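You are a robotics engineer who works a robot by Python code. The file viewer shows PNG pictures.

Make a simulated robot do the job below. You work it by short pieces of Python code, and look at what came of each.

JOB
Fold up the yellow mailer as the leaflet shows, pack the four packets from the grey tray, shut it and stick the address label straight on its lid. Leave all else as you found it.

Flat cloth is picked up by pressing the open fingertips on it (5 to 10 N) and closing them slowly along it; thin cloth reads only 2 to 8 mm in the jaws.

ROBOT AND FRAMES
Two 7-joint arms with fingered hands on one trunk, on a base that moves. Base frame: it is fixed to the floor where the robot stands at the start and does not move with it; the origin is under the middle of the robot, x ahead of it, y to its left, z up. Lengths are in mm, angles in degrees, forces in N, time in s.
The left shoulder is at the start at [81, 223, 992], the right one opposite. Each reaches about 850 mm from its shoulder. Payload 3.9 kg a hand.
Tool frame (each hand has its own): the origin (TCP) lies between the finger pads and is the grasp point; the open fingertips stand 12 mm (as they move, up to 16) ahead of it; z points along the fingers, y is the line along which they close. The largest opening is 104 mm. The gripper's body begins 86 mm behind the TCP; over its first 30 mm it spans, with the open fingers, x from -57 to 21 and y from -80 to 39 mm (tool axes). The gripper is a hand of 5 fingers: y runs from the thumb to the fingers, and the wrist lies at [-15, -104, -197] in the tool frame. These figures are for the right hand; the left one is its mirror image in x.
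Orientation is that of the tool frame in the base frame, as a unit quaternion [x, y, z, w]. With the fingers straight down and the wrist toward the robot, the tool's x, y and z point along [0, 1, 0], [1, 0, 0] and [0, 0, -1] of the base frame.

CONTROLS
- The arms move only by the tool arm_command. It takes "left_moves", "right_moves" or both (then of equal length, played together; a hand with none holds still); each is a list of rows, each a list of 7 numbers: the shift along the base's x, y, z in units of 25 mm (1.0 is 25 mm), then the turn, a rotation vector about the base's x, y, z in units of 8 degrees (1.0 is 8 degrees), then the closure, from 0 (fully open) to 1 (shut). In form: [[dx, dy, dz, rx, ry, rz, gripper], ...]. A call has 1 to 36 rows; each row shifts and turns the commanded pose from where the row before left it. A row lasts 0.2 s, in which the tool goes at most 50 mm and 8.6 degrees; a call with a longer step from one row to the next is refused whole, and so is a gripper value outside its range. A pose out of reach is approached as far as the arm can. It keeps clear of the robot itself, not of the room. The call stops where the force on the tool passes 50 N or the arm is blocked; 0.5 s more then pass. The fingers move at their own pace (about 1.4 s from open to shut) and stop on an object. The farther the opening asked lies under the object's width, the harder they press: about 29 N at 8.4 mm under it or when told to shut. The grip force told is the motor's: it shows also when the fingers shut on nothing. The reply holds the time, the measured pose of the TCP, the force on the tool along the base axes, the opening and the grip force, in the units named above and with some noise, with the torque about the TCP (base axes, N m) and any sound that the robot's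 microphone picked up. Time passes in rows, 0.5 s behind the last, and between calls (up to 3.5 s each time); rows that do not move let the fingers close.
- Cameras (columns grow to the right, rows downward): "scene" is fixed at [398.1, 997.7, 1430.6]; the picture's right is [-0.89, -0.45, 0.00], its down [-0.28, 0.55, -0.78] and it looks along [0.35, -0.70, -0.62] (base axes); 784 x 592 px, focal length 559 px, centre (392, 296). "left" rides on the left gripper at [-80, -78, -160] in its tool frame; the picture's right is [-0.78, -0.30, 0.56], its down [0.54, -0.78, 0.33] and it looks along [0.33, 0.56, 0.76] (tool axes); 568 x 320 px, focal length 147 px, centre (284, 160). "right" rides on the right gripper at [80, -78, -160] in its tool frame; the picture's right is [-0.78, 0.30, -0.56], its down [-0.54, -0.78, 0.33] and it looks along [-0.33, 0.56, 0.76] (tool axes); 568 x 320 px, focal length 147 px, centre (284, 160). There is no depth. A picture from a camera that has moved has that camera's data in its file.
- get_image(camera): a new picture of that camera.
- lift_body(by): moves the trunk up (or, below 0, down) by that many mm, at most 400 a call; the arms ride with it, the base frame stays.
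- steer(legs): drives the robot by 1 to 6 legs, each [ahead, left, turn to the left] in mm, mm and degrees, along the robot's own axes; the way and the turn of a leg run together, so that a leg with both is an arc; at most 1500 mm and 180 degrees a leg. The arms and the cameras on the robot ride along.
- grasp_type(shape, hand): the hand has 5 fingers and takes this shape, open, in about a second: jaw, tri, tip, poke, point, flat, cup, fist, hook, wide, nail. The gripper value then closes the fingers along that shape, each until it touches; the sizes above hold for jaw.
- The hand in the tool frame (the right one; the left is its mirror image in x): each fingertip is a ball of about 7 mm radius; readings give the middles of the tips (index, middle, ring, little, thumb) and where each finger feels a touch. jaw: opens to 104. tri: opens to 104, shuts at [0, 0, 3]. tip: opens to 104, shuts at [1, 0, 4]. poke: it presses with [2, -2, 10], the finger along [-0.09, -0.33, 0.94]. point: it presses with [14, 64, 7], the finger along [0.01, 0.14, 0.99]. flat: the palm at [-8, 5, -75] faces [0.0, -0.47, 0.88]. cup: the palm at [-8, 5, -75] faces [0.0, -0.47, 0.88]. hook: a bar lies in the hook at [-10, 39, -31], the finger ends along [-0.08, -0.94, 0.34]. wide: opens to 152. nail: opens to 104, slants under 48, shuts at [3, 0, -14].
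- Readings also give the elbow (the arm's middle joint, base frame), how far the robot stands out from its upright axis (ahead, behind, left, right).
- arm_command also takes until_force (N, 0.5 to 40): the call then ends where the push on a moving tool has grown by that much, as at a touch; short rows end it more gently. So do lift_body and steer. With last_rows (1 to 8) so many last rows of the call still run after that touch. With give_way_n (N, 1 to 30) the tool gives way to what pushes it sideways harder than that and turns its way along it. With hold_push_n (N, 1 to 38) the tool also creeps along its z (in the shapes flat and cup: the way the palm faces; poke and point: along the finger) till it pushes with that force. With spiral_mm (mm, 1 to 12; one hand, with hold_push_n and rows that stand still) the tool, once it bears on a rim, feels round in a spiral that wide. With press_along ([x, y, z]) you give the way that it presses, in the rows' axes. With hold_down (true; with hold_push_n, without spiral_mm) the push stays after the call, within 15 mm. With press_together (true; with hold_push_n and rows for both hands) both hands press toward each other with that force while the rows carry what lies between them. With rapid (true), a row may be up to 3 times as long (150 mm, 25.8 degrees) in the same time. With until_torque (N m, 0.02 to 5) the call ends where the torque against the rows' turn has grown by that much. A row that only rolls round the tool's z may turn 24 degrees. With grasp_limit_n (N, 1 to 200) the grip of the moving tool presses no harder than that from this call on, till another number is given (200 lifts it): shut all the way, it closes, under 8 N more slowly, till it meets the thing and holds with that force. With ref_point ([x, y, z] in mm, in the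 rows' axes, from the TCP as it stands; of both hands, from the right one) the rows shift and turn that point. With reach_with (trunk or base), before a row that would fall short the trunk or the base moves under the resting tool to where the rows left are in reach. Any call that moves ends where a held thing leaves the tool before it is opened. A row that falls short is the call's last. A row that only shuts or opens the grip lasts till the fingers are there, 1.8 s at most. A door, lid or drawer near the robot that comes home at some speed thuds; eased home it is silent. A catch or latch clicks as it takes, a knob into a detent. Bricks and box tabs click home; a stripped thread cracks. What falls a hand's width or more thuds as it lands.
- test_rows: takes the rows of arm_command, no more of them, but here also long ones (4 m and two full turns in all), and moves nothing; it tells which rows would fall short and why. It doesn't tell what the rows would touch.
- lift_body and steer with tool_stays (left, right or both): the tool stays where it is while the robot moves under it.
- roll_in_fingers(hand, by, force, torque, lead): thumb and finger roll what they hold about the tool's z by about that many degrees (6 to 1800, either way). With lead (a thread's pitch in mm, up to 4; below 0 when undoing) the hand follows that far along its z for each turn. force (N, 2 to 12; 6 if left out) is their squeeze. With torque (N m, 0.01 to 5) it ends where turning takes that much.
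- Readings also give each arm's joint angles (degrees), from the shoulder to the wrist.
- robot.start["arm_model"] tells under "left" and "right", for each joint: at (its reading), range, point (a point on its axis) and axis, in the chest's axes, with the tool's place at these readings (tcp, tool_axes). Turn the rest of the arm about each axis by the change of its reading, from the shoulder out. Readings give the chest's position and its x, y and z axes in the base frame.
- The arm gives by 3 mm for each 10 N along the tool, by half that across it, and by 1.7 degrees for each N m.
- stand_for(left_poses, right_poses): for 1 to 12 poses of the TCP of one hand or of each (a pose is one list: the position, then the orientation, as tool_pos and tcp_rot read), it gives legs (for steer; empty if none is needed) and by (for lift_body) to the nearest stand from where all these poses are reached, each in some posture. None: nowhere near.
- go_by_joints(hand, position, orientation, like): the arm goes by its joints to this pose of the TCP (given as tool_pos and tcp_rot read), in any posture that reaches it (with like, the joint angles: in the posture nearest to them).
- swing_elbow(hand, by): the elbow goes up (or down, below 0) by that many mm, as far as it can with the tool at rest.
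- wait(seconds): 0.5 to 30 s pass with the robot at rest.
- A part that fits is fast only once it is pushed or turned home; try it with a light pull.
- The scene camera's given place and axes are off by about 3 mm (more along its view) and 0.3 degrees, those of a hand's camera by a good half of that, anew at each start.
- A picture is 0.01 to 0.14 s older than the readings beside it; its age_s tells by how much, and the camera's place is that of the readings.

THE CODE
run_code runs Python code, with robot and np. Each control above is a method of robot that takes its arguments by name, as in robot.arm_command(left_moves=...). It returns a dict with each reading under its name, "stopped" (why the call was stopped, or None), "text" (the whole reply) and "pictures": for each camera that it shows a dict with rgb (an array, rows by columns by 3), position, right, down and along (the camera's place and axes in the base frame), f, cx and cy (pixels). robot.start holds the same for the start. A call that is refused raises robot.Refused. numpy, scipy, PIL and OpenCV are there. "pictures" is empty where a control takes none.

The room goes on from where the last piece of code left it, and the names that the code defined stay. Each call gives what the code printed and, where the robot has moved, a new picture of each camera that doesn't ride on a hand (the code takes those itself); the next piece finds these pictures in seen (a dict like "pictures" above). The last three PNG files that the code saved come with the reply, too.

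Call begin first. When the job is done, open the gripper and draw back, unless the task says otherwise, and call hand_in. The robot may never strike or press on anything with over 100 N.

Request:
begin()

```text
The code runs in /workdir/runs/start0.
time: 0.0
left_tool_pos: [458.9, 327.7, 986.6]
left_tcp_rot: [0.707, 0.707, -0.001, -0.001]
left_contact_force: [-0.4, -0.6, 0.2]
left_torque: [-0.03, -0.01, -0.01]
left_gripper_width: 103.7
left_gripper_force: 0.0
left_shape: jaw
left_fingertips: [[-6.0, 57.3, 2.8], [11.0, 59.5, 3.5], [27.9, 60.5, 0.0], [43.4, 56.8, -19.2], [-0.8, -58.8, 2.3]]
left_joint angles: [84.2, 59.7, -20.6, 119.2, 74.0, -115.3, 39.6]
left_elbow: [252.9, 503.5, 948.4]
right_tool_pos: [562.0, -141.2, 989.4]
right_tcp_rot: [0.707, 0.707, -0.001, -0.001]
right_contact_force: [0.1, 0.2, -0.2]
right_torque: [-0.01, 0.0, 0.03]
right_gripper_width: 103.3
right_gripper_force: 0.1
right_shape: jaw
right_fingertips: [[5.8, 57.8, 2.2], [-10.5, 59.3, 4.0], [-27.9, 58.7, 0.2], [-43.2, 57.3, -20.0], [-0.6, -59.5, 2.3]]
right_joint angles: [108.2, 33.9, -57.6, 102.1, -115.0, 106.3, -123.2]
right_elbow: [359.9, -392.9, 1023.6]
trunk travel left (down, up): [-125.0, 266.0]
robot x, y, heading: [-2.8, 0.6, -0.0]
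stands out: [638.0, 439.0, 583.0, 468.0]
chest position: [44.1, 0.5, 1001.7]
chest axes: [[0.9679, -0.0002, -0.2512], [0.0, 1.0, -0.0008], [0.2512, 0.0008, 0.9679]]
at 0 s; pictures: scene
```

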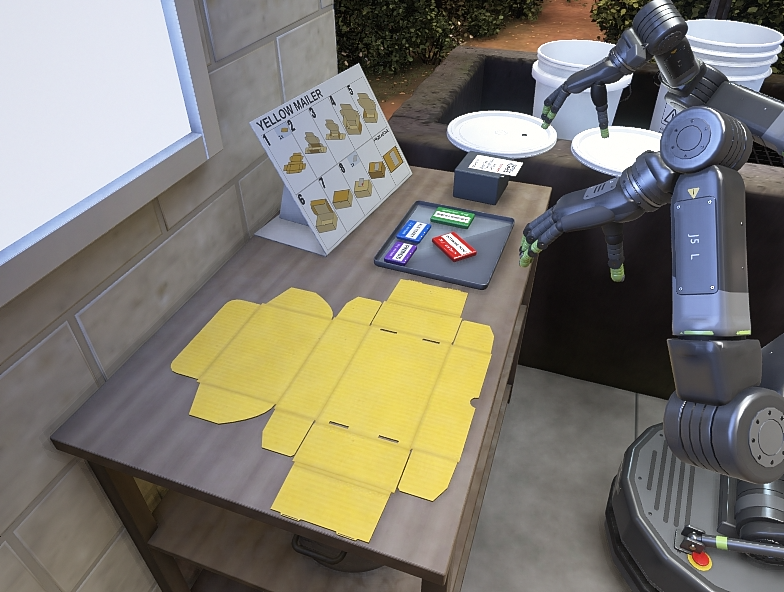

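```python
from PIL import Image
import json
print(robot.start.keys())
for k,v in robot.start.items():
    if k not in('pictures','text'): print(k,v)
def save(p,name,scale=1,box=None):
    im=Image.fromarray(p['rgb'] if isinstance(p,dict) else p)
    if box: im=im.crop(box)
    if scale!=1: im=im.resize((int(im.width*scale),int(im.height*scale)),Image.LANCZOS)
    im.save(name)
S=robot.start['pictures']['scene']
print({k:v for k,v in S.items() if k!='rgb'})
save(S,'leaf.png',5,(240,55,420,265))
l=robot.get_image(camera='left');r=robot.get_image(camera='right')
print(l['text'])
save(l['pictures']['left'],'l.png',2);save(r['pictures']['right'],'r.png',2)
```

```text
dict_keys(['stopped', 'text', 'time', 'left_tool_pos', 'left_tcp_rot', 'left_contact_force', 'left_torque', 'left_gripper_width', 'left_gripper_force', 'left_shape', 'left_fingertips', 'left_joint angles', 'left_elbow', 'right_tool_pos', 'right_tcp_rot', 'right_contact_force', 'right_torque', 'right_gripper_width', 'right_gripper_force', 'right_shape', 'right_fingertips', 'right_joint angles', 'right_elbow', 'trunk travel left (down, up)', 'robot x, y, heading', 'stands out', 'chest position', 'chest axes', 'pictures', 'arm_model'])
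stopped None
time 0.0
left_tool_pos [458.9, 327.7, 986.6]
left_tcp_rot [0.707, 0.707, -0.001, -0.001]
left_contact_force [-0.4, -0.6, 0.2]
left_torque [-0.03, -0.01, -0.01]
left_gripper_width 103.7
left_gripper_force 0.0
left_shape jaw
left_fingertips [[-6.0, 57.3, 2.8], [11.0, 59.5, 3.5], [27.9, 60.5, 0.0], [43.4, 56.8, -19.2], [-0.8, -58.8, 2.3]]
left_joint angles [84.2, 59.7, -20.6, 119.2, 74.0, -115.3, 39.6]
left_elbow [252.9, 503.5, 948.4]
right_tool_pos [562.0, -141.2, 989.4]
right_tcp_rot [0.707, 0.707, -0.001, -0.001]
right_contact_force [0.1, 0.2, -0.2]
right_torque [-0.01, 0.0, 0.03]
right_gripper_width 103.3
right_gripper_force 0.1
right_shape jaw
right_fingertips [[5.8, 57.8, 2.2], [-10.5, 59.3, 4.0], [-27.9, 58.7, 0.2], [-43.2, 57.3, -20.0], [-0.6, -59.5, 2.3]]
right_joint angles [108.2, 33.9, -57.6, 102.1, -115.0, 106.3, -123.2]
right_elbow [359.9, -392.9, 1023.6]
trunk travel left (down, up) [-125.0, 266.0]
robot x, y, heading [-2.8, 0.6, -0.0]
stands out [638.0, 439.0, 583.0, 468.0]
chest position [44.1, 0.5, 1001.7]
chest axes [[0.9679, -0.0002, -0.2512], [0.0, 1.0, -0.0008], [0.2512, 0.0008, 0.9679]]
arm_model {'left': {'at': [84.23, 59.66, -20.61, 119.23, 74.03, -115.26, 39.62], 'range': [[-66.0, 170.0], [-23.0, 147.0], [-147.0, 147.0], [2.0, 144.0], [-164.0, 164.0], [-115.0, 115.0], [-172.0, 172.0]], 'point': [[37.4, 152.7, 0.3], [37.4, 222.2, 0.4], [86.7, 307.0, -4.4], [209.9, 501.4, 2.4], [232.0, 458.9, 88.8], [252.3, 340.2, 255.5], [295.4, 340.2, 221.3]], 'axis': [[0.0002, -1.0, -0.0008], [0.098, -0.0008, 0.9952], [-0.5026, -0.8632, 0.0488], [0.7695, -0.4723, -0.4299], [-0.0985, 0.5773, -0.8106], [-0.395, -0.7703, -0.5006], [-0.784, -0.0014, 0.6207]], 'slides': [False, False, False, False, False, False, False], 'tcp': [403.2, 325.5, 91.0], 'tool_axes':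 [[-0.0011, 1.0, 0.0008], [0.9676, 0.0009, 0.2526], [0.2526, 0.0011, -0.9676]]}, 'right': {'at': [108.21, 33.87, -57.63, 102.12, -115.01, 106.31, -123.25], 'range': [[-66.0, 170.0], [-23.0, 147.0], [-147.0, 147.0], [2.0, 144.0], [-164.0, 164.0], [-115.0, 115.0], [-172.0, 172.0]], 'point': [[37.4, -154.4, 0.0], [37.4, -223.9, 0.0], [114.9, -278.7, 25.6], [301.2, -392.5, 98.6], [328.1, -322.8, 163.3], [349.9, -157.8, 284.1], [393.1, -157.8, 250.0]], 'axis': [[0.0002, -1.0, -0.0008], [0.3148, 0.0008, -0.9491], [0.7882, -0.5574, 0.2609], [-0.5491, -0.4453, 0.7073], [0.1063, 0.8022, 0.5875], [-0.5192, 0.5487, -0.6553], [0.7841, 0.0007, -0.6207]], 'slides': [False, False, False, False, False, False, False], 'tcp': [500.8, -142.7, 119.7], 'tool_axes': [[-0.0002, 1.0, 0.0008], [0.9676, 0.0, 0.2527], [0.2527, 0.0008, -0.9676]]}}
{'position': array([ 398.1,  997.7, 1430.6]), 'right': array([-0.8929, -0.4502,  0.    ]), 'down': array([-0.2797,  0.5547, -0.7836]), 'along': array([ 0.3528, -0.6997, -0.6212]), 'f': 559.2, 'cx': 392.0, 'cy': 296.0, 'age_s': 0.098}
taken
at 0 s; pictures: leaf.png, l.png, r.png
```

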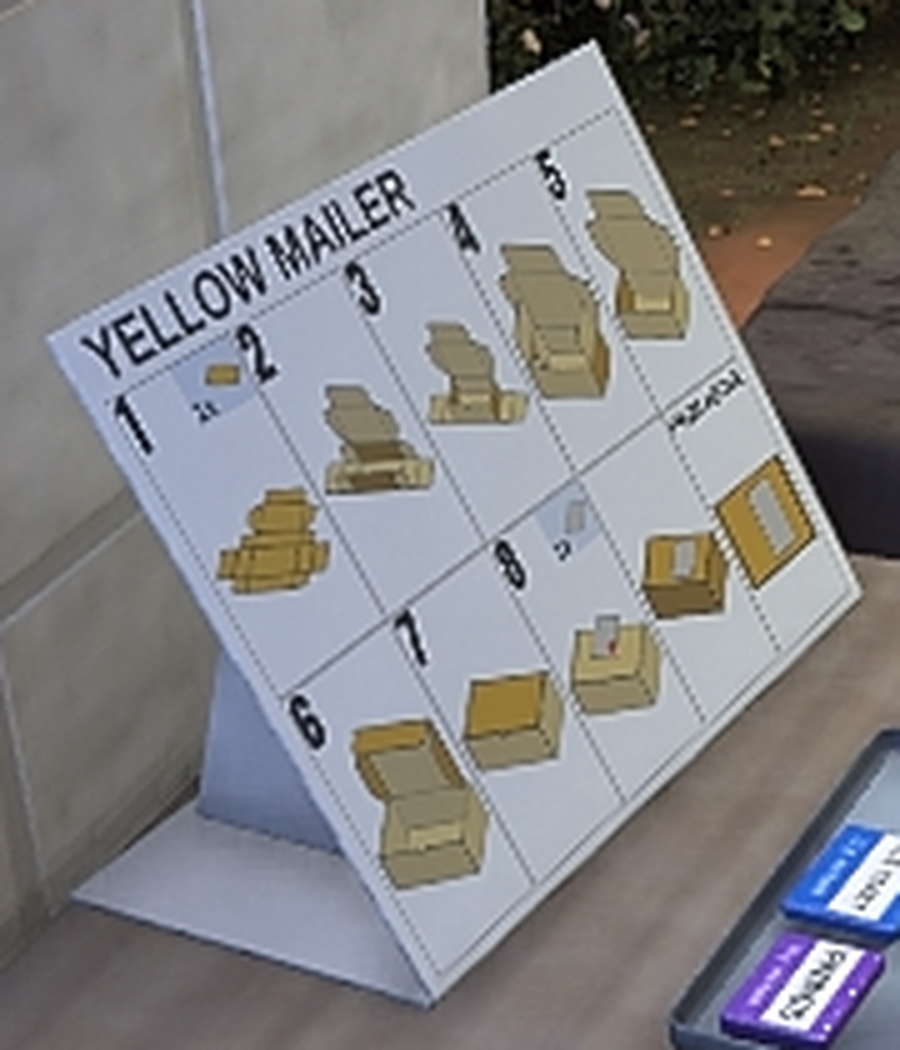

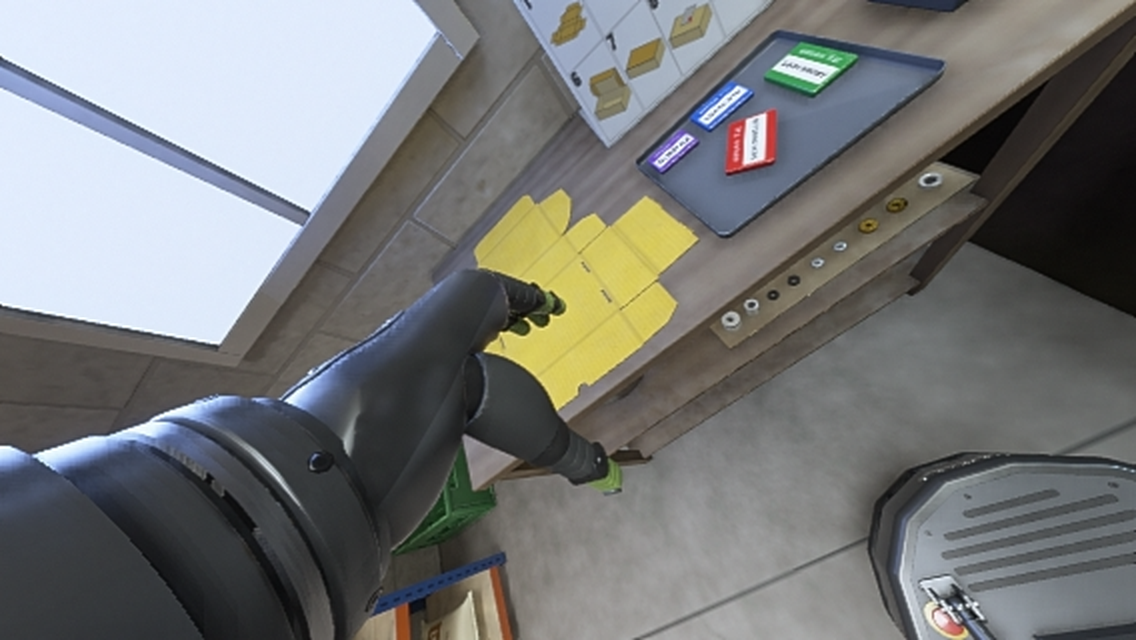

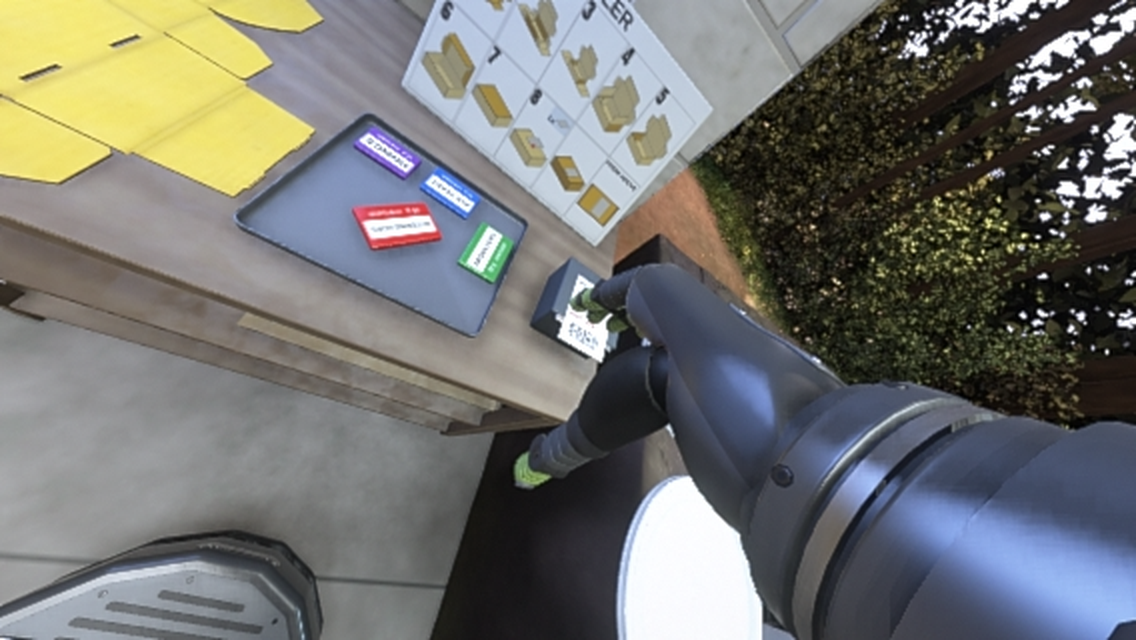

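```python
import cv2
from scipy.spatial.transform import Rotation as Rot
np.set_printoptions(precision=1,suppress=True,linewidth=150)
def ray(p,u,v):
    d=np.array(p['along'])+np.array(p['right'])*(u-p['cx'])/p['f']+np.array(p['down'])*(v-p['cy'])/p['f']
    return np.array(p['position'],float),d/np.linalg.norm(d)
def atz(p,u,v,z):
    o,d=ray(p,u,v);return o+d*(z-o[2])/d[2]
def tri(*obs):
    A=np.zeros((3,3));b=np.zeros(3);rs=[]
    for p,u,v in obs:
        o,d=ray(p,u,v);M=np.eye(3)-np.outer(d,d);A+=M;b+=M@o;rs.append((o,M))
    X=np.linalg.solve(A,b)
    return X,[round(float(np.linalg.norm(M@(X-o))),1) for o,M in rs]
def proj(p,X):
    X=np.asarray(X,float)-np.array(p['position'])
    z=X@np.array(p['along'])
    return np.stack([p['cx']+p['f']*(X@np.array(p['right']))/z,p['cy']+p['f']*(X@np.array(p['down']))/z],-1)
L0=l['pictures']['left'];R0=r['pictures']['right']
print(tri((S,326,255),(L0,609/2,147/2),(R0,401/2,82/2)))
print(tri((S,467,293),(L0,698/2,238/2),(R0,234/2,196/2)))
print(tri((S,400,280),(L0,645/2,197/2),(R0,315/2,131/2)))
print(tri((S,412,174),(R0,596/2,246/2)))
print(tri((S,359,63),(R0,714/2,108/2)))
save(S,'a.png',3,(150,260,520,560))
save(S,'b.png',5,(360,140,560,300))
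```

```text
(array([958.5, 194. , 769.5]), [1.4, 3.4, 2.2])
(array([650.8, 179. , 766.3]), [2.0, 3.1, 2.0])
(array([784.7, 197.8, 764.1]), [2.4, 3.9, 2.5])
(array([ 955.9, -225.3,  772. ]), [0.6, 0.6])
(array([1103.5, -224.1, 1030.7]), [1.6, 1.6])
at 0 s; pictures: a.png, b.png
```

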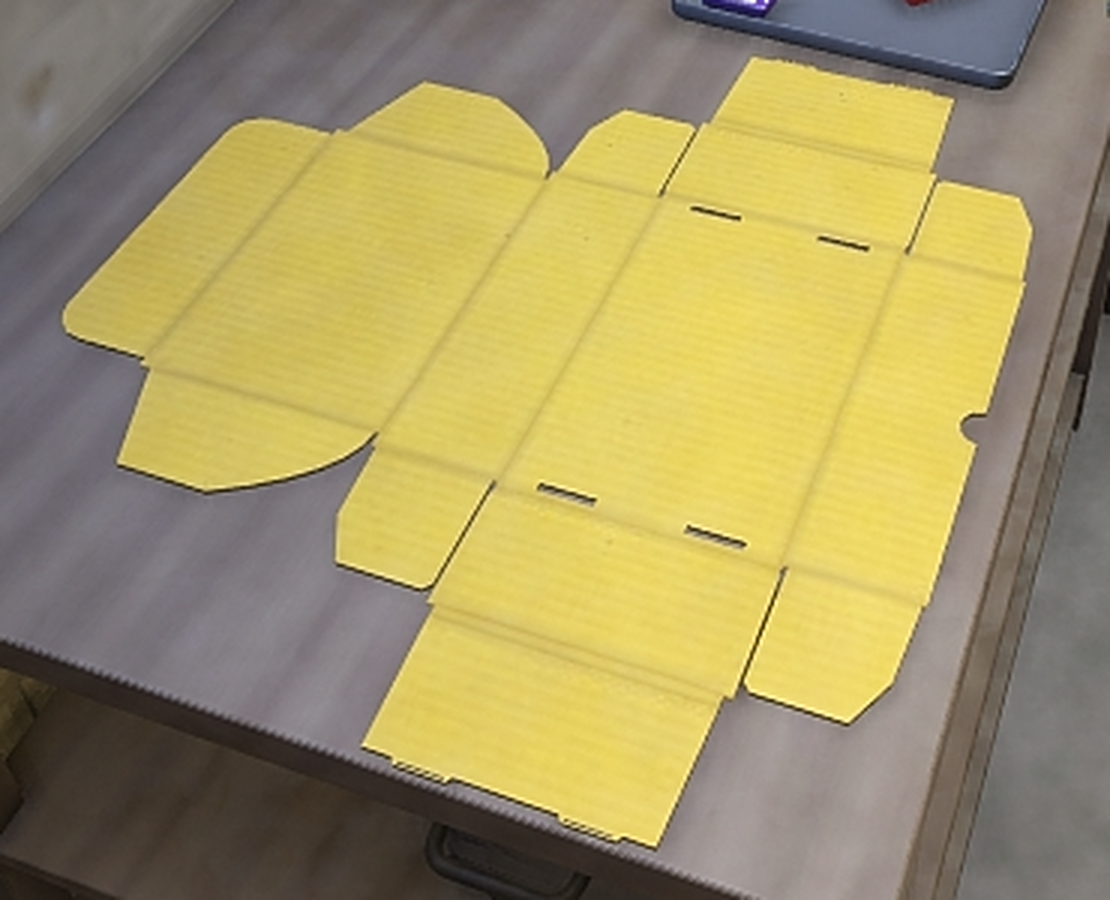

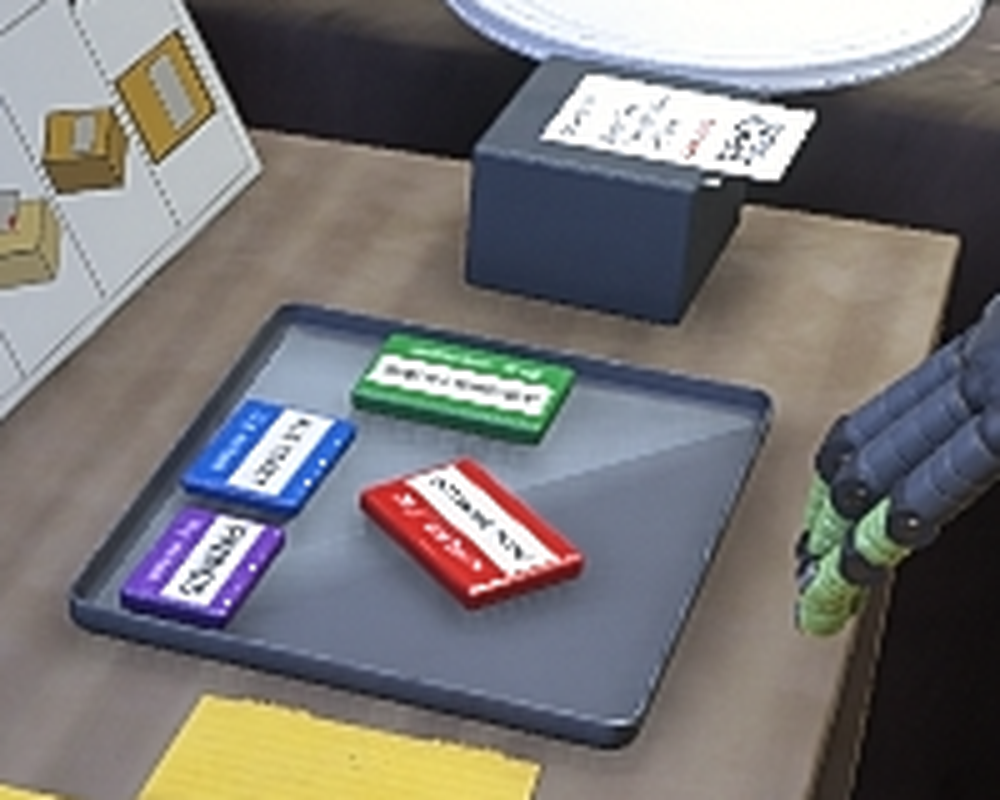

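```python
from PIL import ImageDraw
def top(p,z,x0,x1,y0,y1,s=1.5,name=None,grid=50):
    # up = +x, left = +y
    H=int((x1-x0)*s);W=int((y1-y0)*s)
    xs=x1-(np.arange(H)+.5)/s; ys=y1-(np.arange(W)+.5)/s
    X=np.stack([np.repeat(xs[:,None],W,1),np.repeat(ys[None],H,0),np.full((H,W),z)],-1)
    uv=proj(p,X).astype(np.float32)
    im=cv2.remap(np.ascontiguousarray(p['rgb']),uv[...,0]-.5,uv[...,1]-.5,cv2.INTER_CUBIC)
    im=Image.fromarray(im);d=ImageDraw.Draw(im,'RGBA')
    if grid:
        for x in range(int(np.ceil(x0/grid))*grid,int(x1),grid):
            d.line([(0,(x1-x)*s),(W,(x1-x)*s)],fill=(0,255,255,70));d.text((2,(x1-x)*s),str(x),fill=(255,255,255))
        for y in range(int(np.ceil(y0/grid))*grid,int(y1),grid):
            d.line([((y1-y)*s,0),((y1-y)*s,H)],fill=(0,255,255,70));d.text(((y1-y)*s+2,2),str(y),fill=(255,255,255))
    if name: im.save(name)
    return im
top(S,765,480,1200,-350,850,1.2,'a.png')
top(S,765,530,1100,130,780,2,'b.png')
```

```text
at 0 s; pictures: a.png, b.png
```

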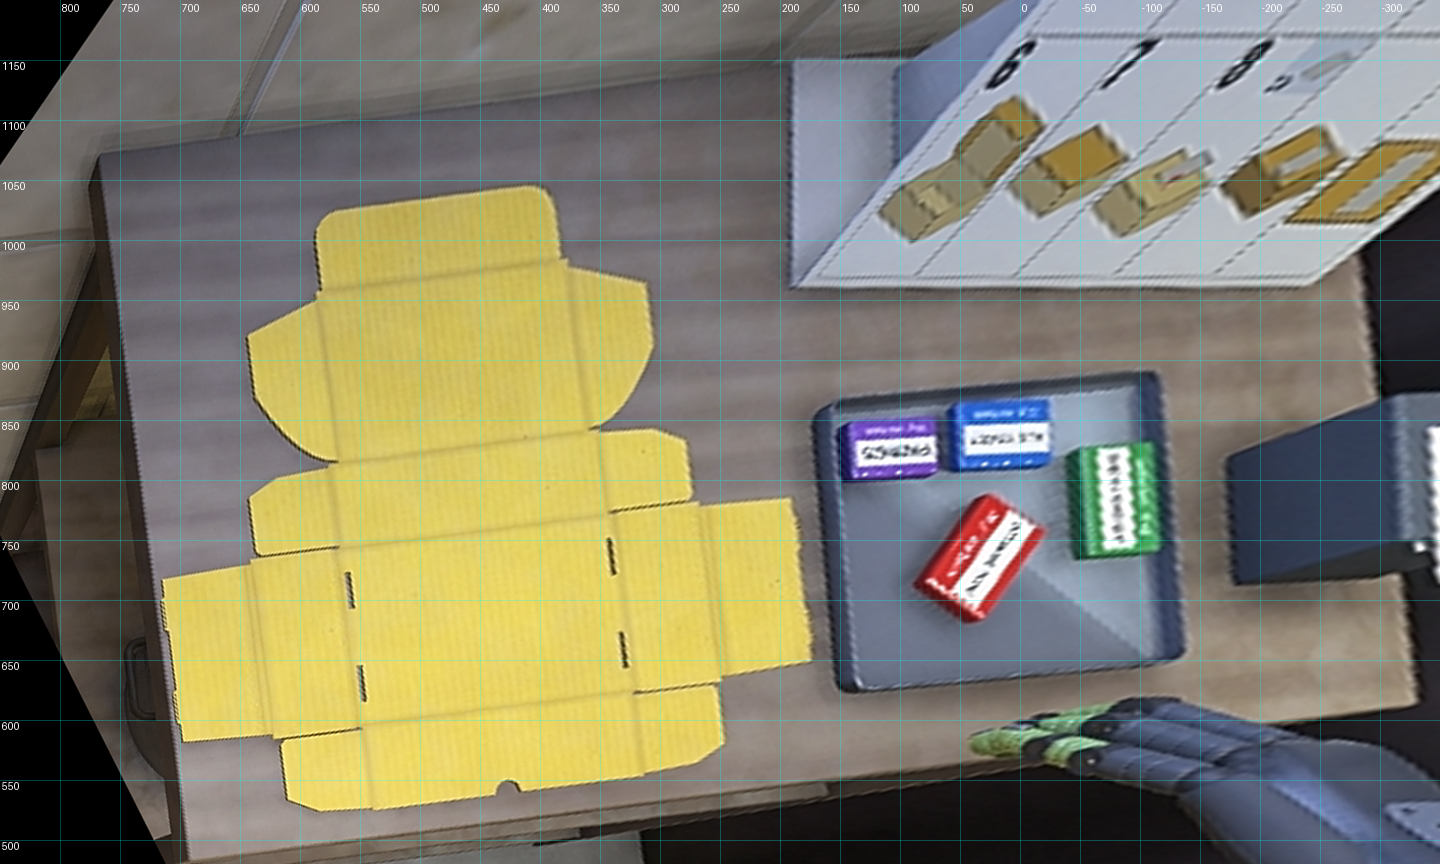

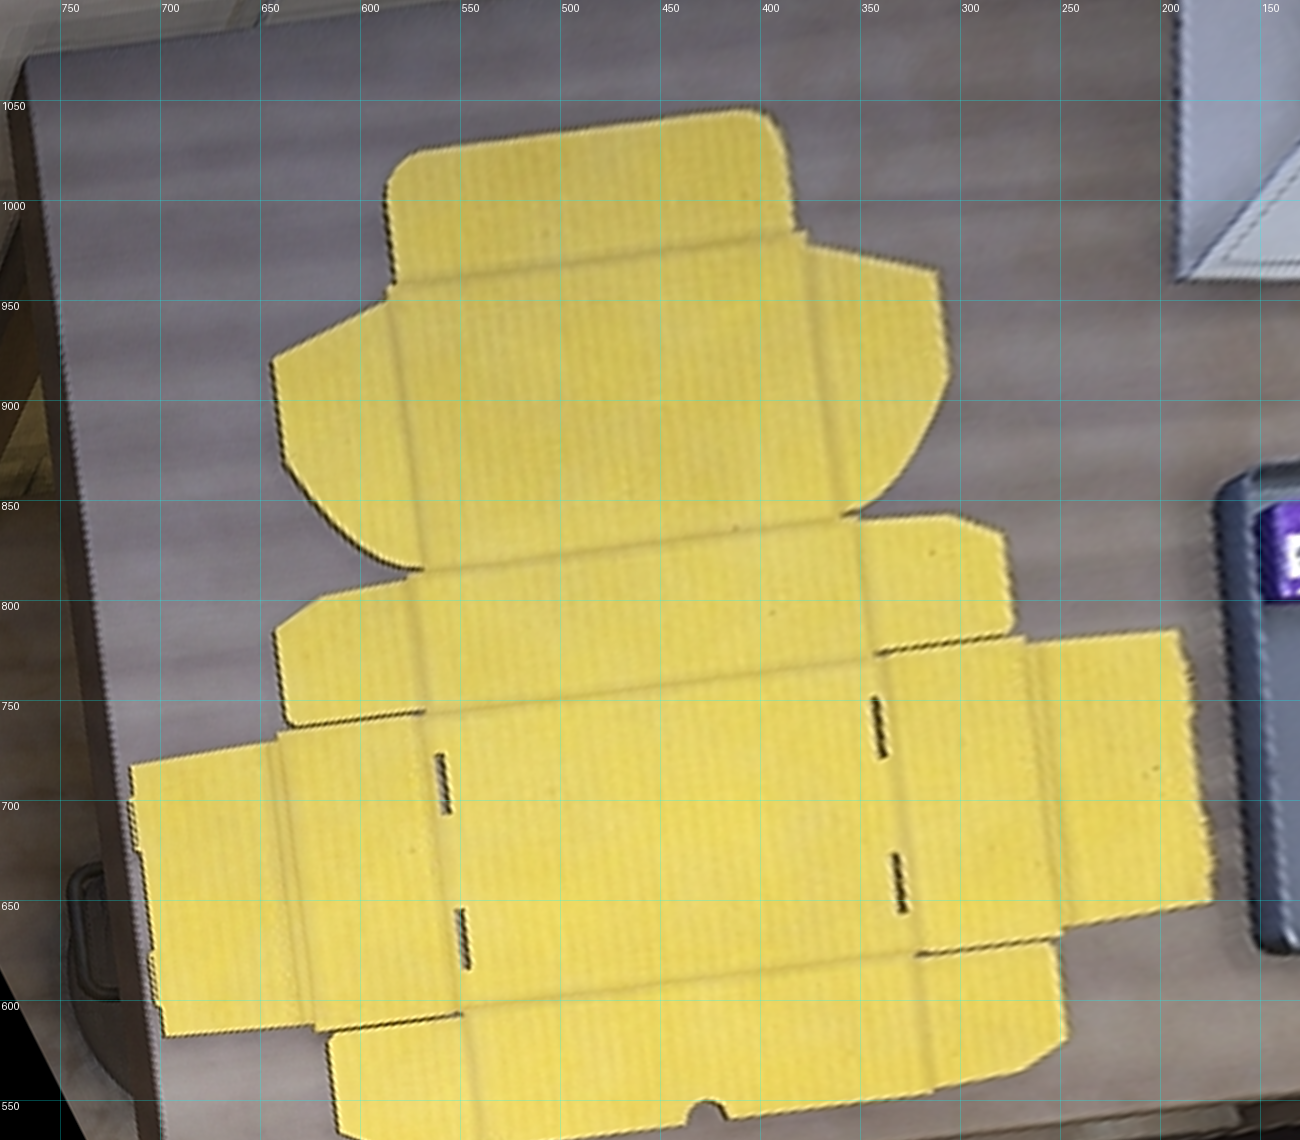

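```python
ST={'r':robot.start}
def upd(r):
    if 'left_tool_pos' in r: ST['r']=r
    return r
def pose(h):
    r=ST['r'];return np.array(r[h+'_tool_pos'],float),Rot.from_quat(r[h+'_tcp_rot'])
def brief(r=None,hs=('left','right')):
    r=r or ST['r']
    for h in hs:
        print(h,'pos',r[h+'_tool_pos'],'q',r[h+'_tcp_rot'],'F',r[h+'_contact_force'],'w',r[h+'_gripper_width'],'j',r[h+'_joint angles'])
    print('t',r['time'],'stopped',r['stopped'],'base',r['robot x, y, heading'],{k:v for k,v in r.items() if 'sound' in k or 'touch' in k})
r=upd(robot.lift_body(by=200));print(r['text'])
for z in (100,200,300): print(atz(S,607,520,z),atz(S,620,470,z))
```

```text
time: 3.0
left_tool_pos: [461.2, 327.3, 1185.4]
left_tcp_rot: [0.708, 0.707, -0.001, 0.0]
left_contact_force: [0.1, -0.6, 0.0]
left_torque: [0.01, -0.03, -0.02]
left_gripper_width: 103.7
left_gripper_force: 0.0
left_shape: jaw
left_fingertips: [[-6.0, 57.3, 2.8], [11.0, 59.5, 3.5], [27.9, 60.5, 0.0], [43.4, 56.8, -19.2], [-0.8, -58.8, 2.3]]
left_joint angles: [70.4, 53.6, -25.9, 109.0, 63.9, -109.7, 32.7]
left_elbow: [211.9, 482.7, 1153.8]
right_tool_pos: [562.1, -140.7, 1188.3]
right_tcp_rot: [0.708, 0.707, 0.001, 0.001]
right_contact_force: [0.2, 0.0, -0.5]
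right_torque: [-0.01, -0.01, -0.01]
right_gripper_width: 103.3
right_gripper_force: 0.1
right_shape: jaw
right_fingertips: [[5.8, 57.8, 2.2], [-10.5, 59.3, 4.0], [-27.9, 58.7, 0.2], [-43.2, 57.3, -20.0], [-0.6, -59.5, 2.3]]
right_joint angles: [101.3, 32.9, -73.0, 88.8, -112.5, 91.0, -127.7]
right_elbow: [293.8, -383.8, 1270.0]
trunk travel left (down, up): [-325.0, 66.0]
robot x, y, heading: [-2.8, 0.6, -0.0]
stands out: [639.0, 351.0, 563.0, 459.0]
chest position: [-22.9, 1.6, 1211.6]
chest axes: [[0.9998, 0.0, -0.0187], [0.0, 1.0, -0.0008], [0.0187, 0.0008, 0.9998]]
[252.2  71.9 100. ] [246.9 -95.5 100. ]
[263.2 141.5 200. ] [258.3 -13.3 200. ]
[274.1 211.1 300. ] [269.6  68.9 300. ]
at 3 s; pictures: scene
```

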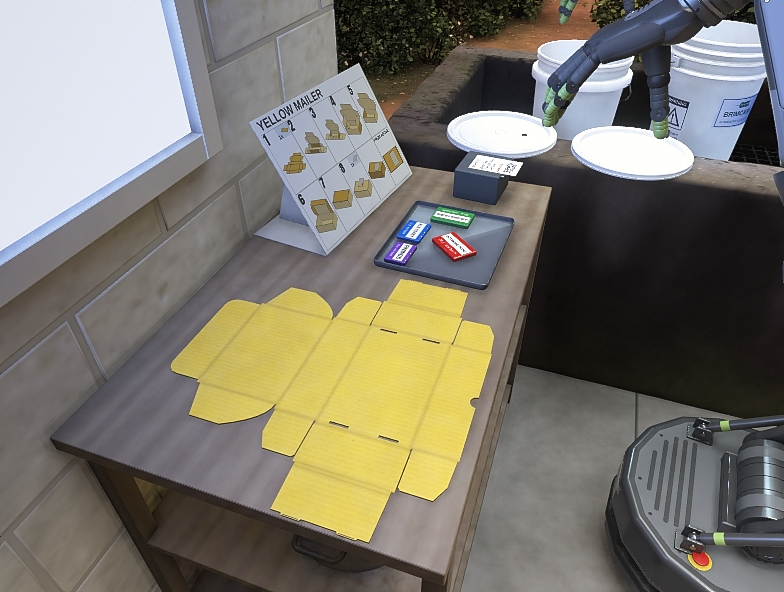

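```python
from scipy.spatial.transform import Slerp
GR={'left':0.0,'right':0.0}
CMD={}
def cmdpose(h):
    return CMD[h] if h in CMD else pose(h)
def rows_for(h,wps,step=30,astep=7,start=None):
    p,R=start or cmdpose(h);g=GR[h];rows=[]
    for w in wps:
        p2=np.array(w[0],float) if w[0] is not None else p
        R2=w[1] if len(w)>1 and w[1] is not None else R
        g=w[2] if len(w)>2 and w[2] is not None else g
        rv=(R2*R.inv()).as_rotvec(degrees=True)
        n=int(max(1,np.ceil(np.linalg.norm(p2-p)/step),np.ceil(np.linalg.norm(rv)/astep)))
        for i in range(n): rows.append([*((p2-p)/n/25),*(rv/n/8),g])
        p,R=p2,R2
    return [[float(x) for x in r] for r in rows],(p,R),g
def run(h,wps,step=30,astep=7,quiet=False,**kw):
    CMD.pop(h,None)
    rows,end,g=rows_for(h,wps,step,astep)
    for i in range(0,len(rows),36):
        r=upd(robot.arm_command(**{h+'_moves':rows[i:i+36]},**kw))
        if r['stopped']: break
    GR[h]=g
    p,R=pose(h)
    if not quiet: print(h,'at',p,'err',p-end[0],'aerr %.1f'%np.degrees((R*end[1].inv()).magnitude()),'F',r[h+'_contact_force'],'w',r[h+'_gripper_width'],'stop',r['stopped'],{k:v for k,v in r.items() if 'sound' in k or 'touch' in k})
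    return r
def test(h,wps):
    rows,end,g=rows_for(h,wps,1e4,1e4,start=pose(h))
    return robot.test_rows(**{h+'_moves':rows})['text']
DOWN=Rot.from_matrix(np.array([[0,1,0],[1,0,0],[0,0,-1.]]).T)
def rz(a):return Rot.from_euler('z',a,degrees=True)
def ry(a):return Rot.from_euler('y',a,degrees=True)
def rx(a):return Rot.from_euler('x',a,degrees=True)
def pic(c): return robot.get_image(camera=c)['pictures'][c]
r=upd(robot.steer(legs=[[200,60,0]]));brief()
r=upd(robot.lift_body(by=-100));brief()
print(test('right',[([900,-60,900],DOWN)]))
```

```text
left pos [665.0, 390.4, 1186.9] q [0.707, 0.707, -0.001, 0.001] F [-0.5, 0.4, 0.0] w 103.7 j [70.4, 53.7, -25.9, 109.1, 64.0, -109.8, 32.8]
right pos [766.2, -77.5, 1190.2] q [0.708, 0.707, 0.001, 0.001] F [-0.6, 0.4, 0.0] w 103.3 j [101.4, 32.8, -73.0, 88.7, -112.4, 91.2, -127.7]
t 5.4 stopped None base [205.3, 62.4, 0.1] {}
left pos [662.7, 389.2, 1088.1] q [0.707, 0.708, 0.001, 0.002] F [-0.2, 0.2, 0.0] w 103.7 j [72.9, 53.6, -20.5, 113.2, 65.1, -114.1, 33.9]
right pos [764.1, -79.4, 1090.9] q [0.708, 0.707, 0.001, 0.001] F [-0.9, -0.6, 0.5] w 103.3 j [107.6, 35.1, -73.5, 94.2, -110.4, 92.7, -124.4]
t 7.2 stopped None base [205.2, 62.3, 0.1] {}
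every row is in reach
right fingertips at the last pose, as now bent (base frame): [[959.0, -54.0, 897.0], [960.0, -71.0, 896.0], [960.0, -88.0, 900.0], [958.0, -103.0, 919.0], [842.0, -60.0, 898.0]]
at 7 s; pictures: scene
```

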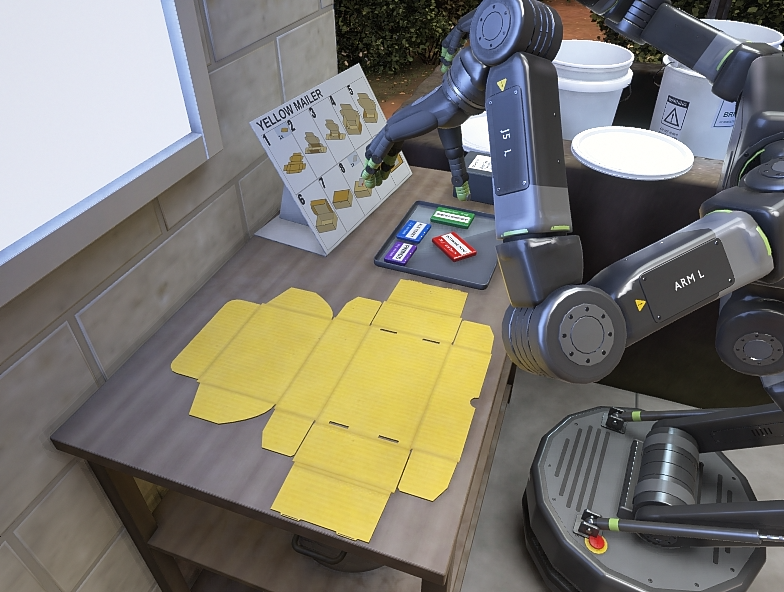

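```python
def plane_view(p,O,U,V,w,h,s,name=None):
    us=(np.arange(int(w*s))+.5)/s;vs=(np.arange(int(h*s))+.5)/s
    X=np.array(O)+us[None,:,None]*np.array(U)+vs[:,None,None]*np.array(V)
    uv=proj(p,X).astype(np.float32)
    im=Image.fromarray(cv2.remap(np.ascontiguousarray(p['rgb']),uv[...,0]-.5,uv[...,1]-.5,cv2.INTER_CUBIC))
    if name: im.save(name)
    return im
Rt=ry(-15)*DOWN
run('right',[([940,-60,930],Rt,1.0)])
p1=pic('right');save(p1,'a.png',2)
Vv=np.array([956,0,770.])-np.array([1103.5,0,1030.7]);Vv/=np.linalg.norm(Vv)
plane_view(p1,[1103.5,200,1030.7],[0,-1,0],Vv,430,305,3.2,'b.png')
```

```text
right at [940.6 -61.6 925.7] err [ 0.6 -1.6 -4.3] aerr 0.5 F [-0.3, 0.2, -1.1] w 19.3 stop None {}
at 11 s; pictures: scene, a.png, b.png
```

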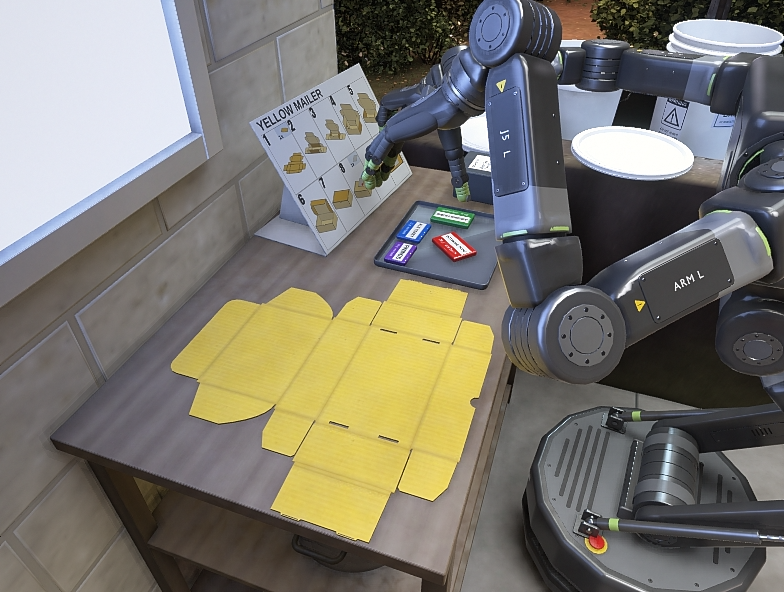

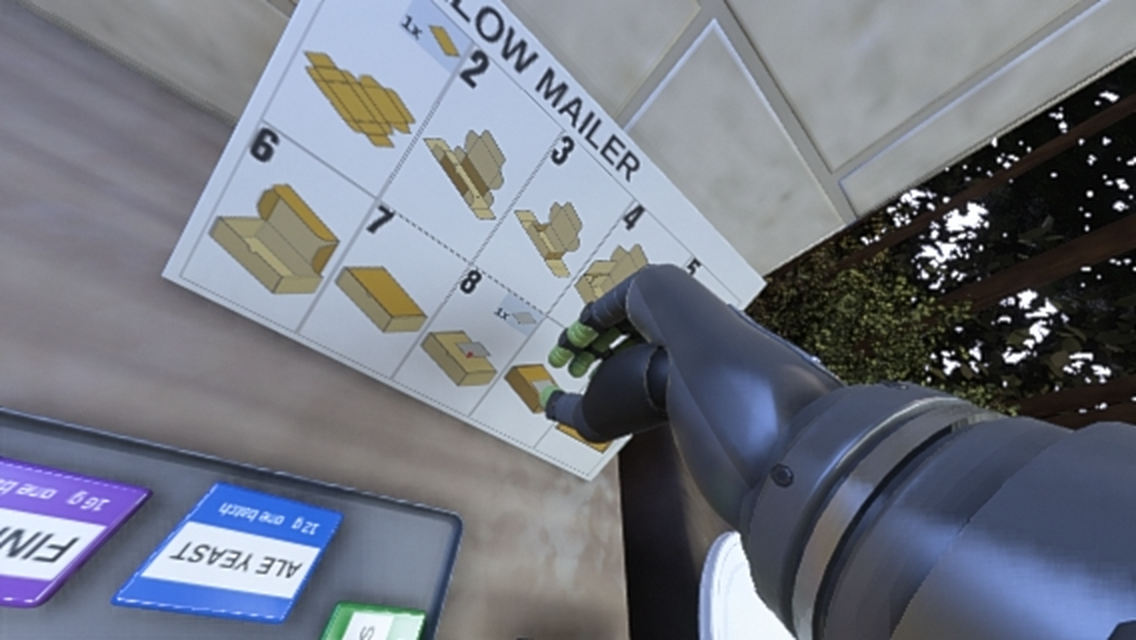

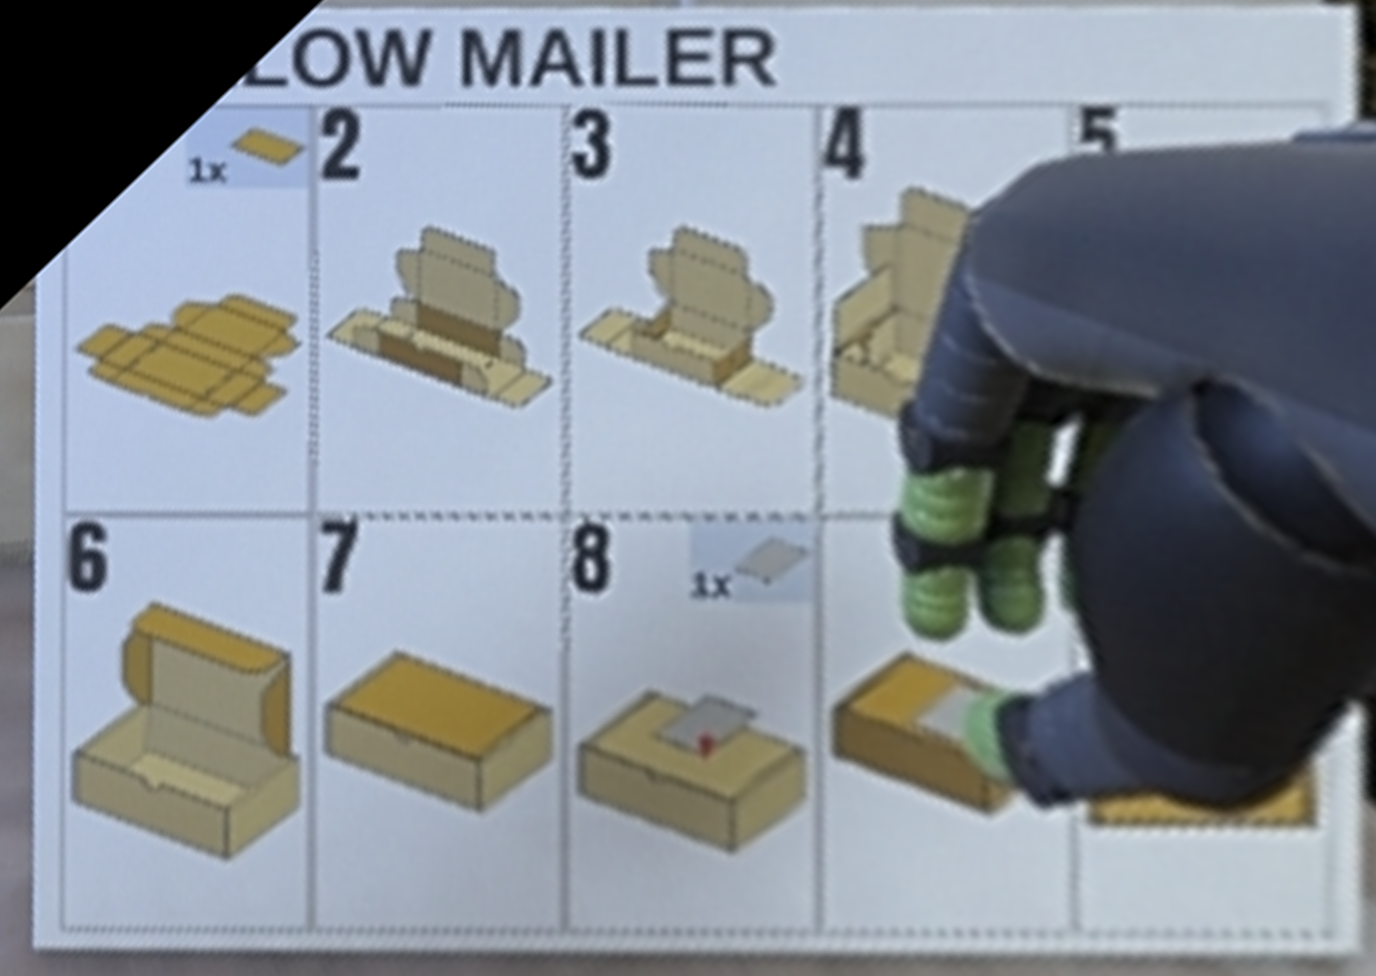

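```python
run('right',[([950,-260,960],Rt,1.0)])
p1=pic('right');save(p1,'a.png',2)
plane_view(p1,[1103.5,200,1030.7],[0,-1,0],Vv,430,305,3.2,'b.png')
run('right',[([760,-330,960],DOWN,1.0)])
pD=pic('right');save(pD,'c.png',2)
```

```text
right at [ 954.5 -257.1  964.7] err [4.5 2.9 4.7] aerr 0.3 F [0.6, -0.4, 0.3] w 0.1 stop None {}
right at [ 754.1 -332.3  960.9] err [-5.9 -2.3  0.9] aerr 0.6 F [-0.2, -0.5, 0.3] w 0.1 stop None {}
at 15 s; pictures: scene, a.png, b.png, c.png
```

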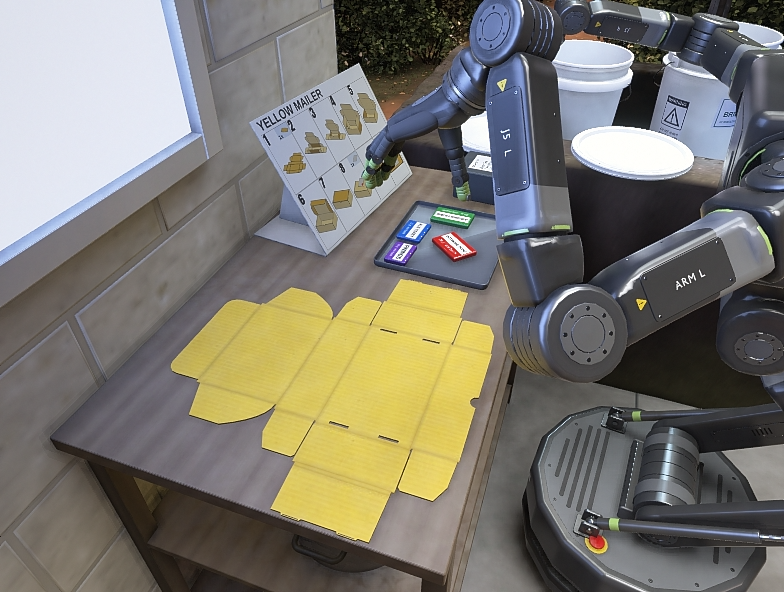

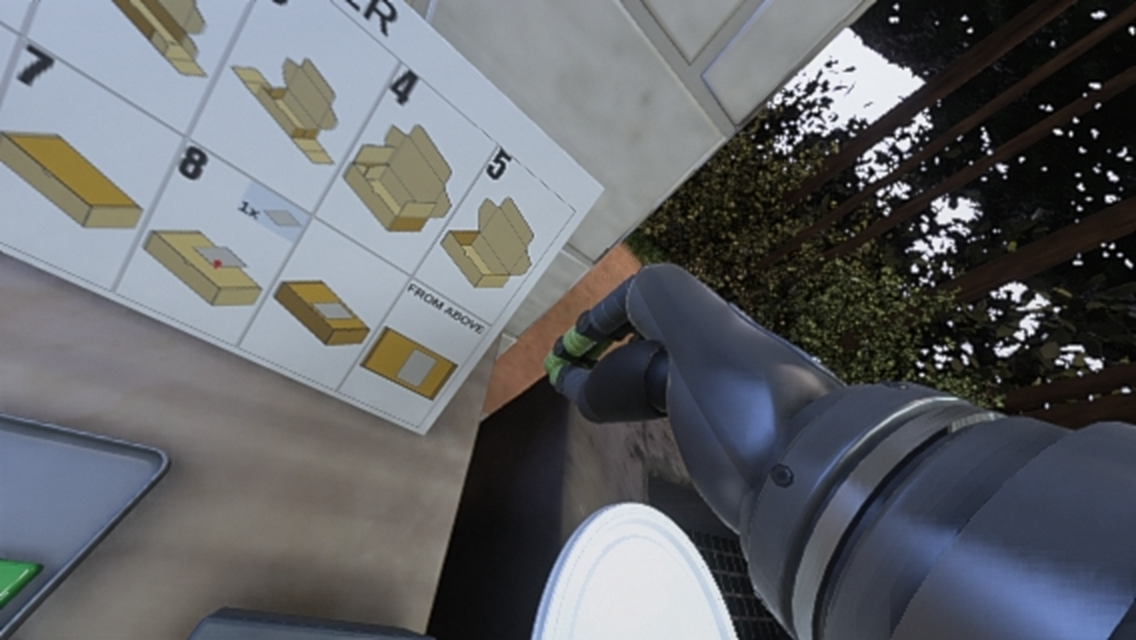

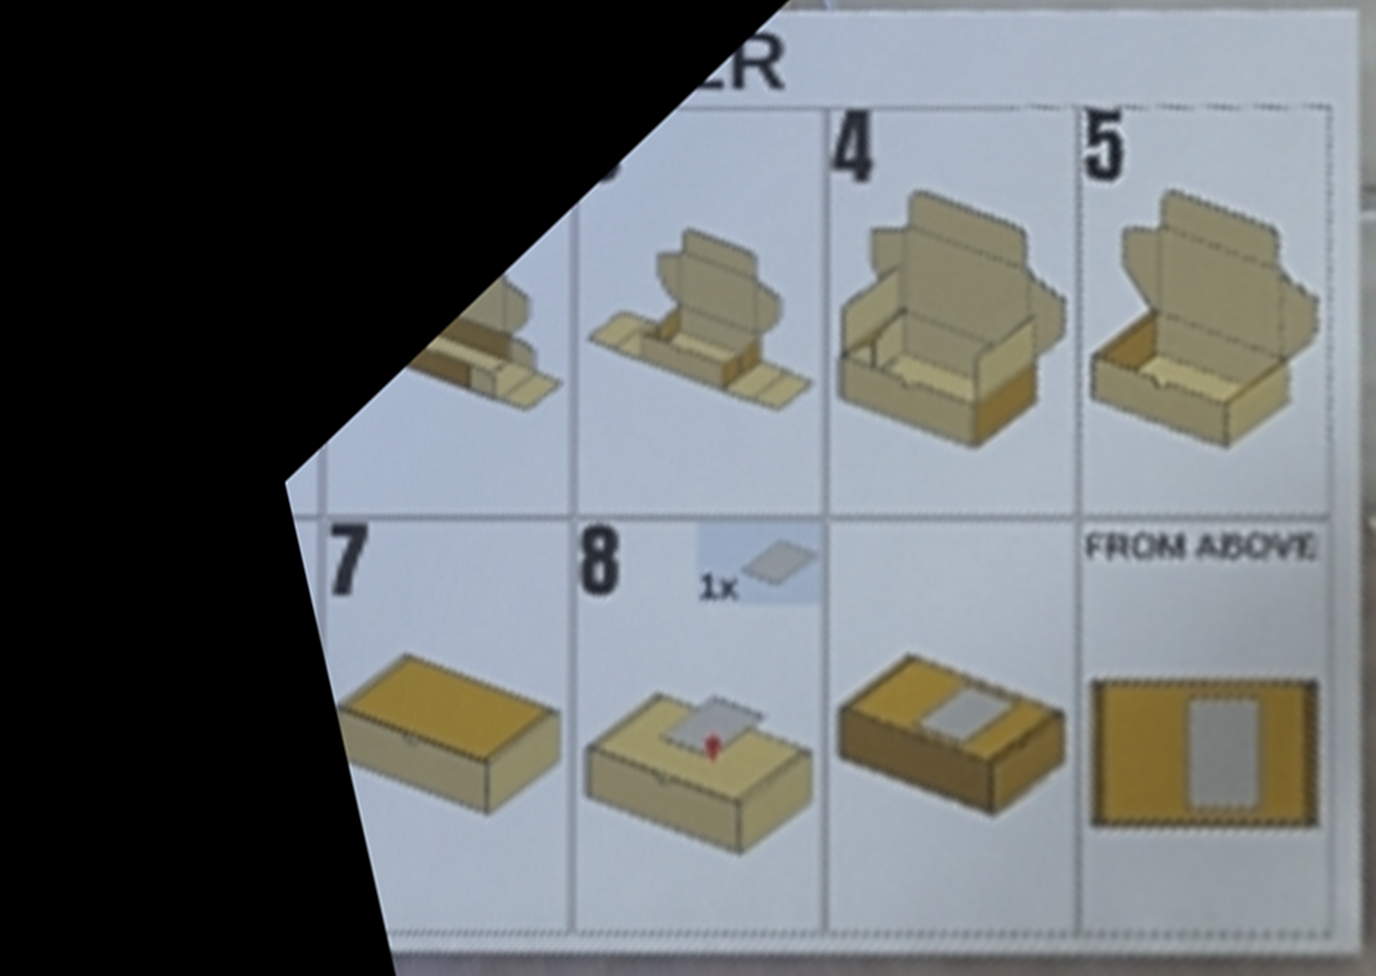

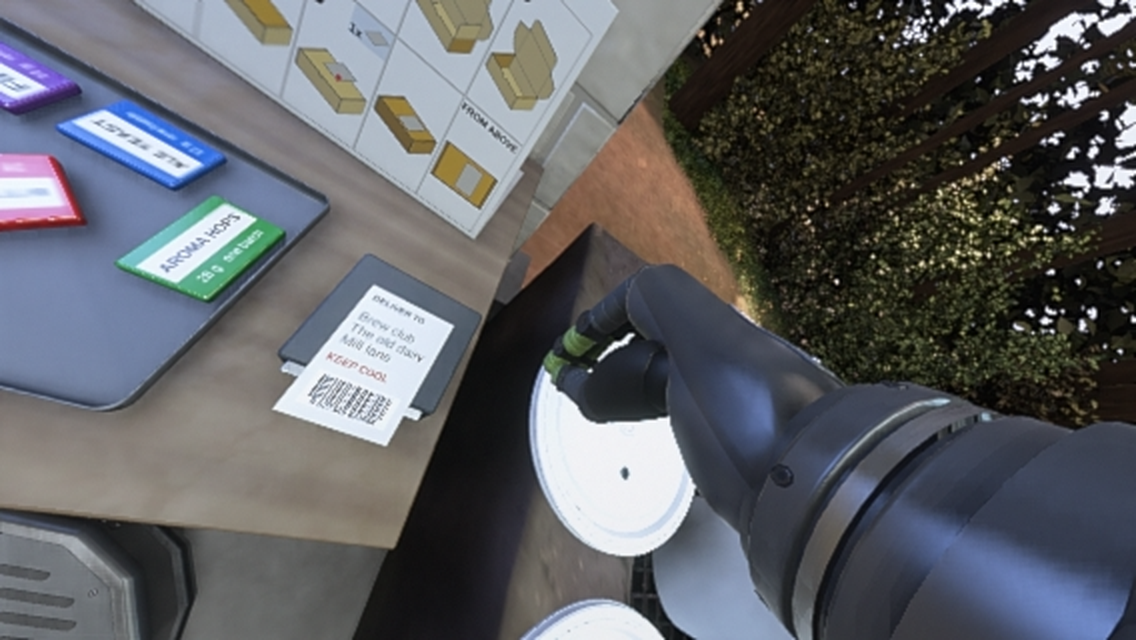

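```python
run('right',[([650,-170,1050],DOWN,1.0)])
run('left',[([640,300,1050],DOWN,1.0)])
r=upd(robot.steer(legs=[[-45,150,7],[35,165,0]]));brief()
print(r['stands out'],r['chest position'])
```

```text
right at [ 649.2 -166.8 1048.5] err [-0.8  3.2 -1.5] aerr 0.2 F [-0.3, -0.6, 0.1] w 0.1 stop None {}
left at [ 637.2  300.7 1051.2] err [-2.8  0.7  1.2] aerr 0.2 F [0.2, 0.2, -0.1] w 45.0 stop None {}
left pos [567.0, 668.3, 1051.8] q [0.665, 0.746, 0.001, 0.001] F [-0.9, 0.4, 0.5] w 0.0 j [79.8, 53.7, -39.1, 125.9, 68.4, -109.1, 55.0]
right pos [633.7, 202.0, 1048.0] q [0.666, 0.746, -0.002, 0.0] F [-0.3, 0.7, -0.3] w 0.1 j [105.4, 60.6, -72.5, 123.4, -104.3, 91.8, -119.5]
t 22.8 stopped None base [164.7, 382.4, 6.6] {}
[491.0, 404.0, 557.0, 570.0] [164.4, 381.0, 1111.6]
at 23 s; pictures: scene
```

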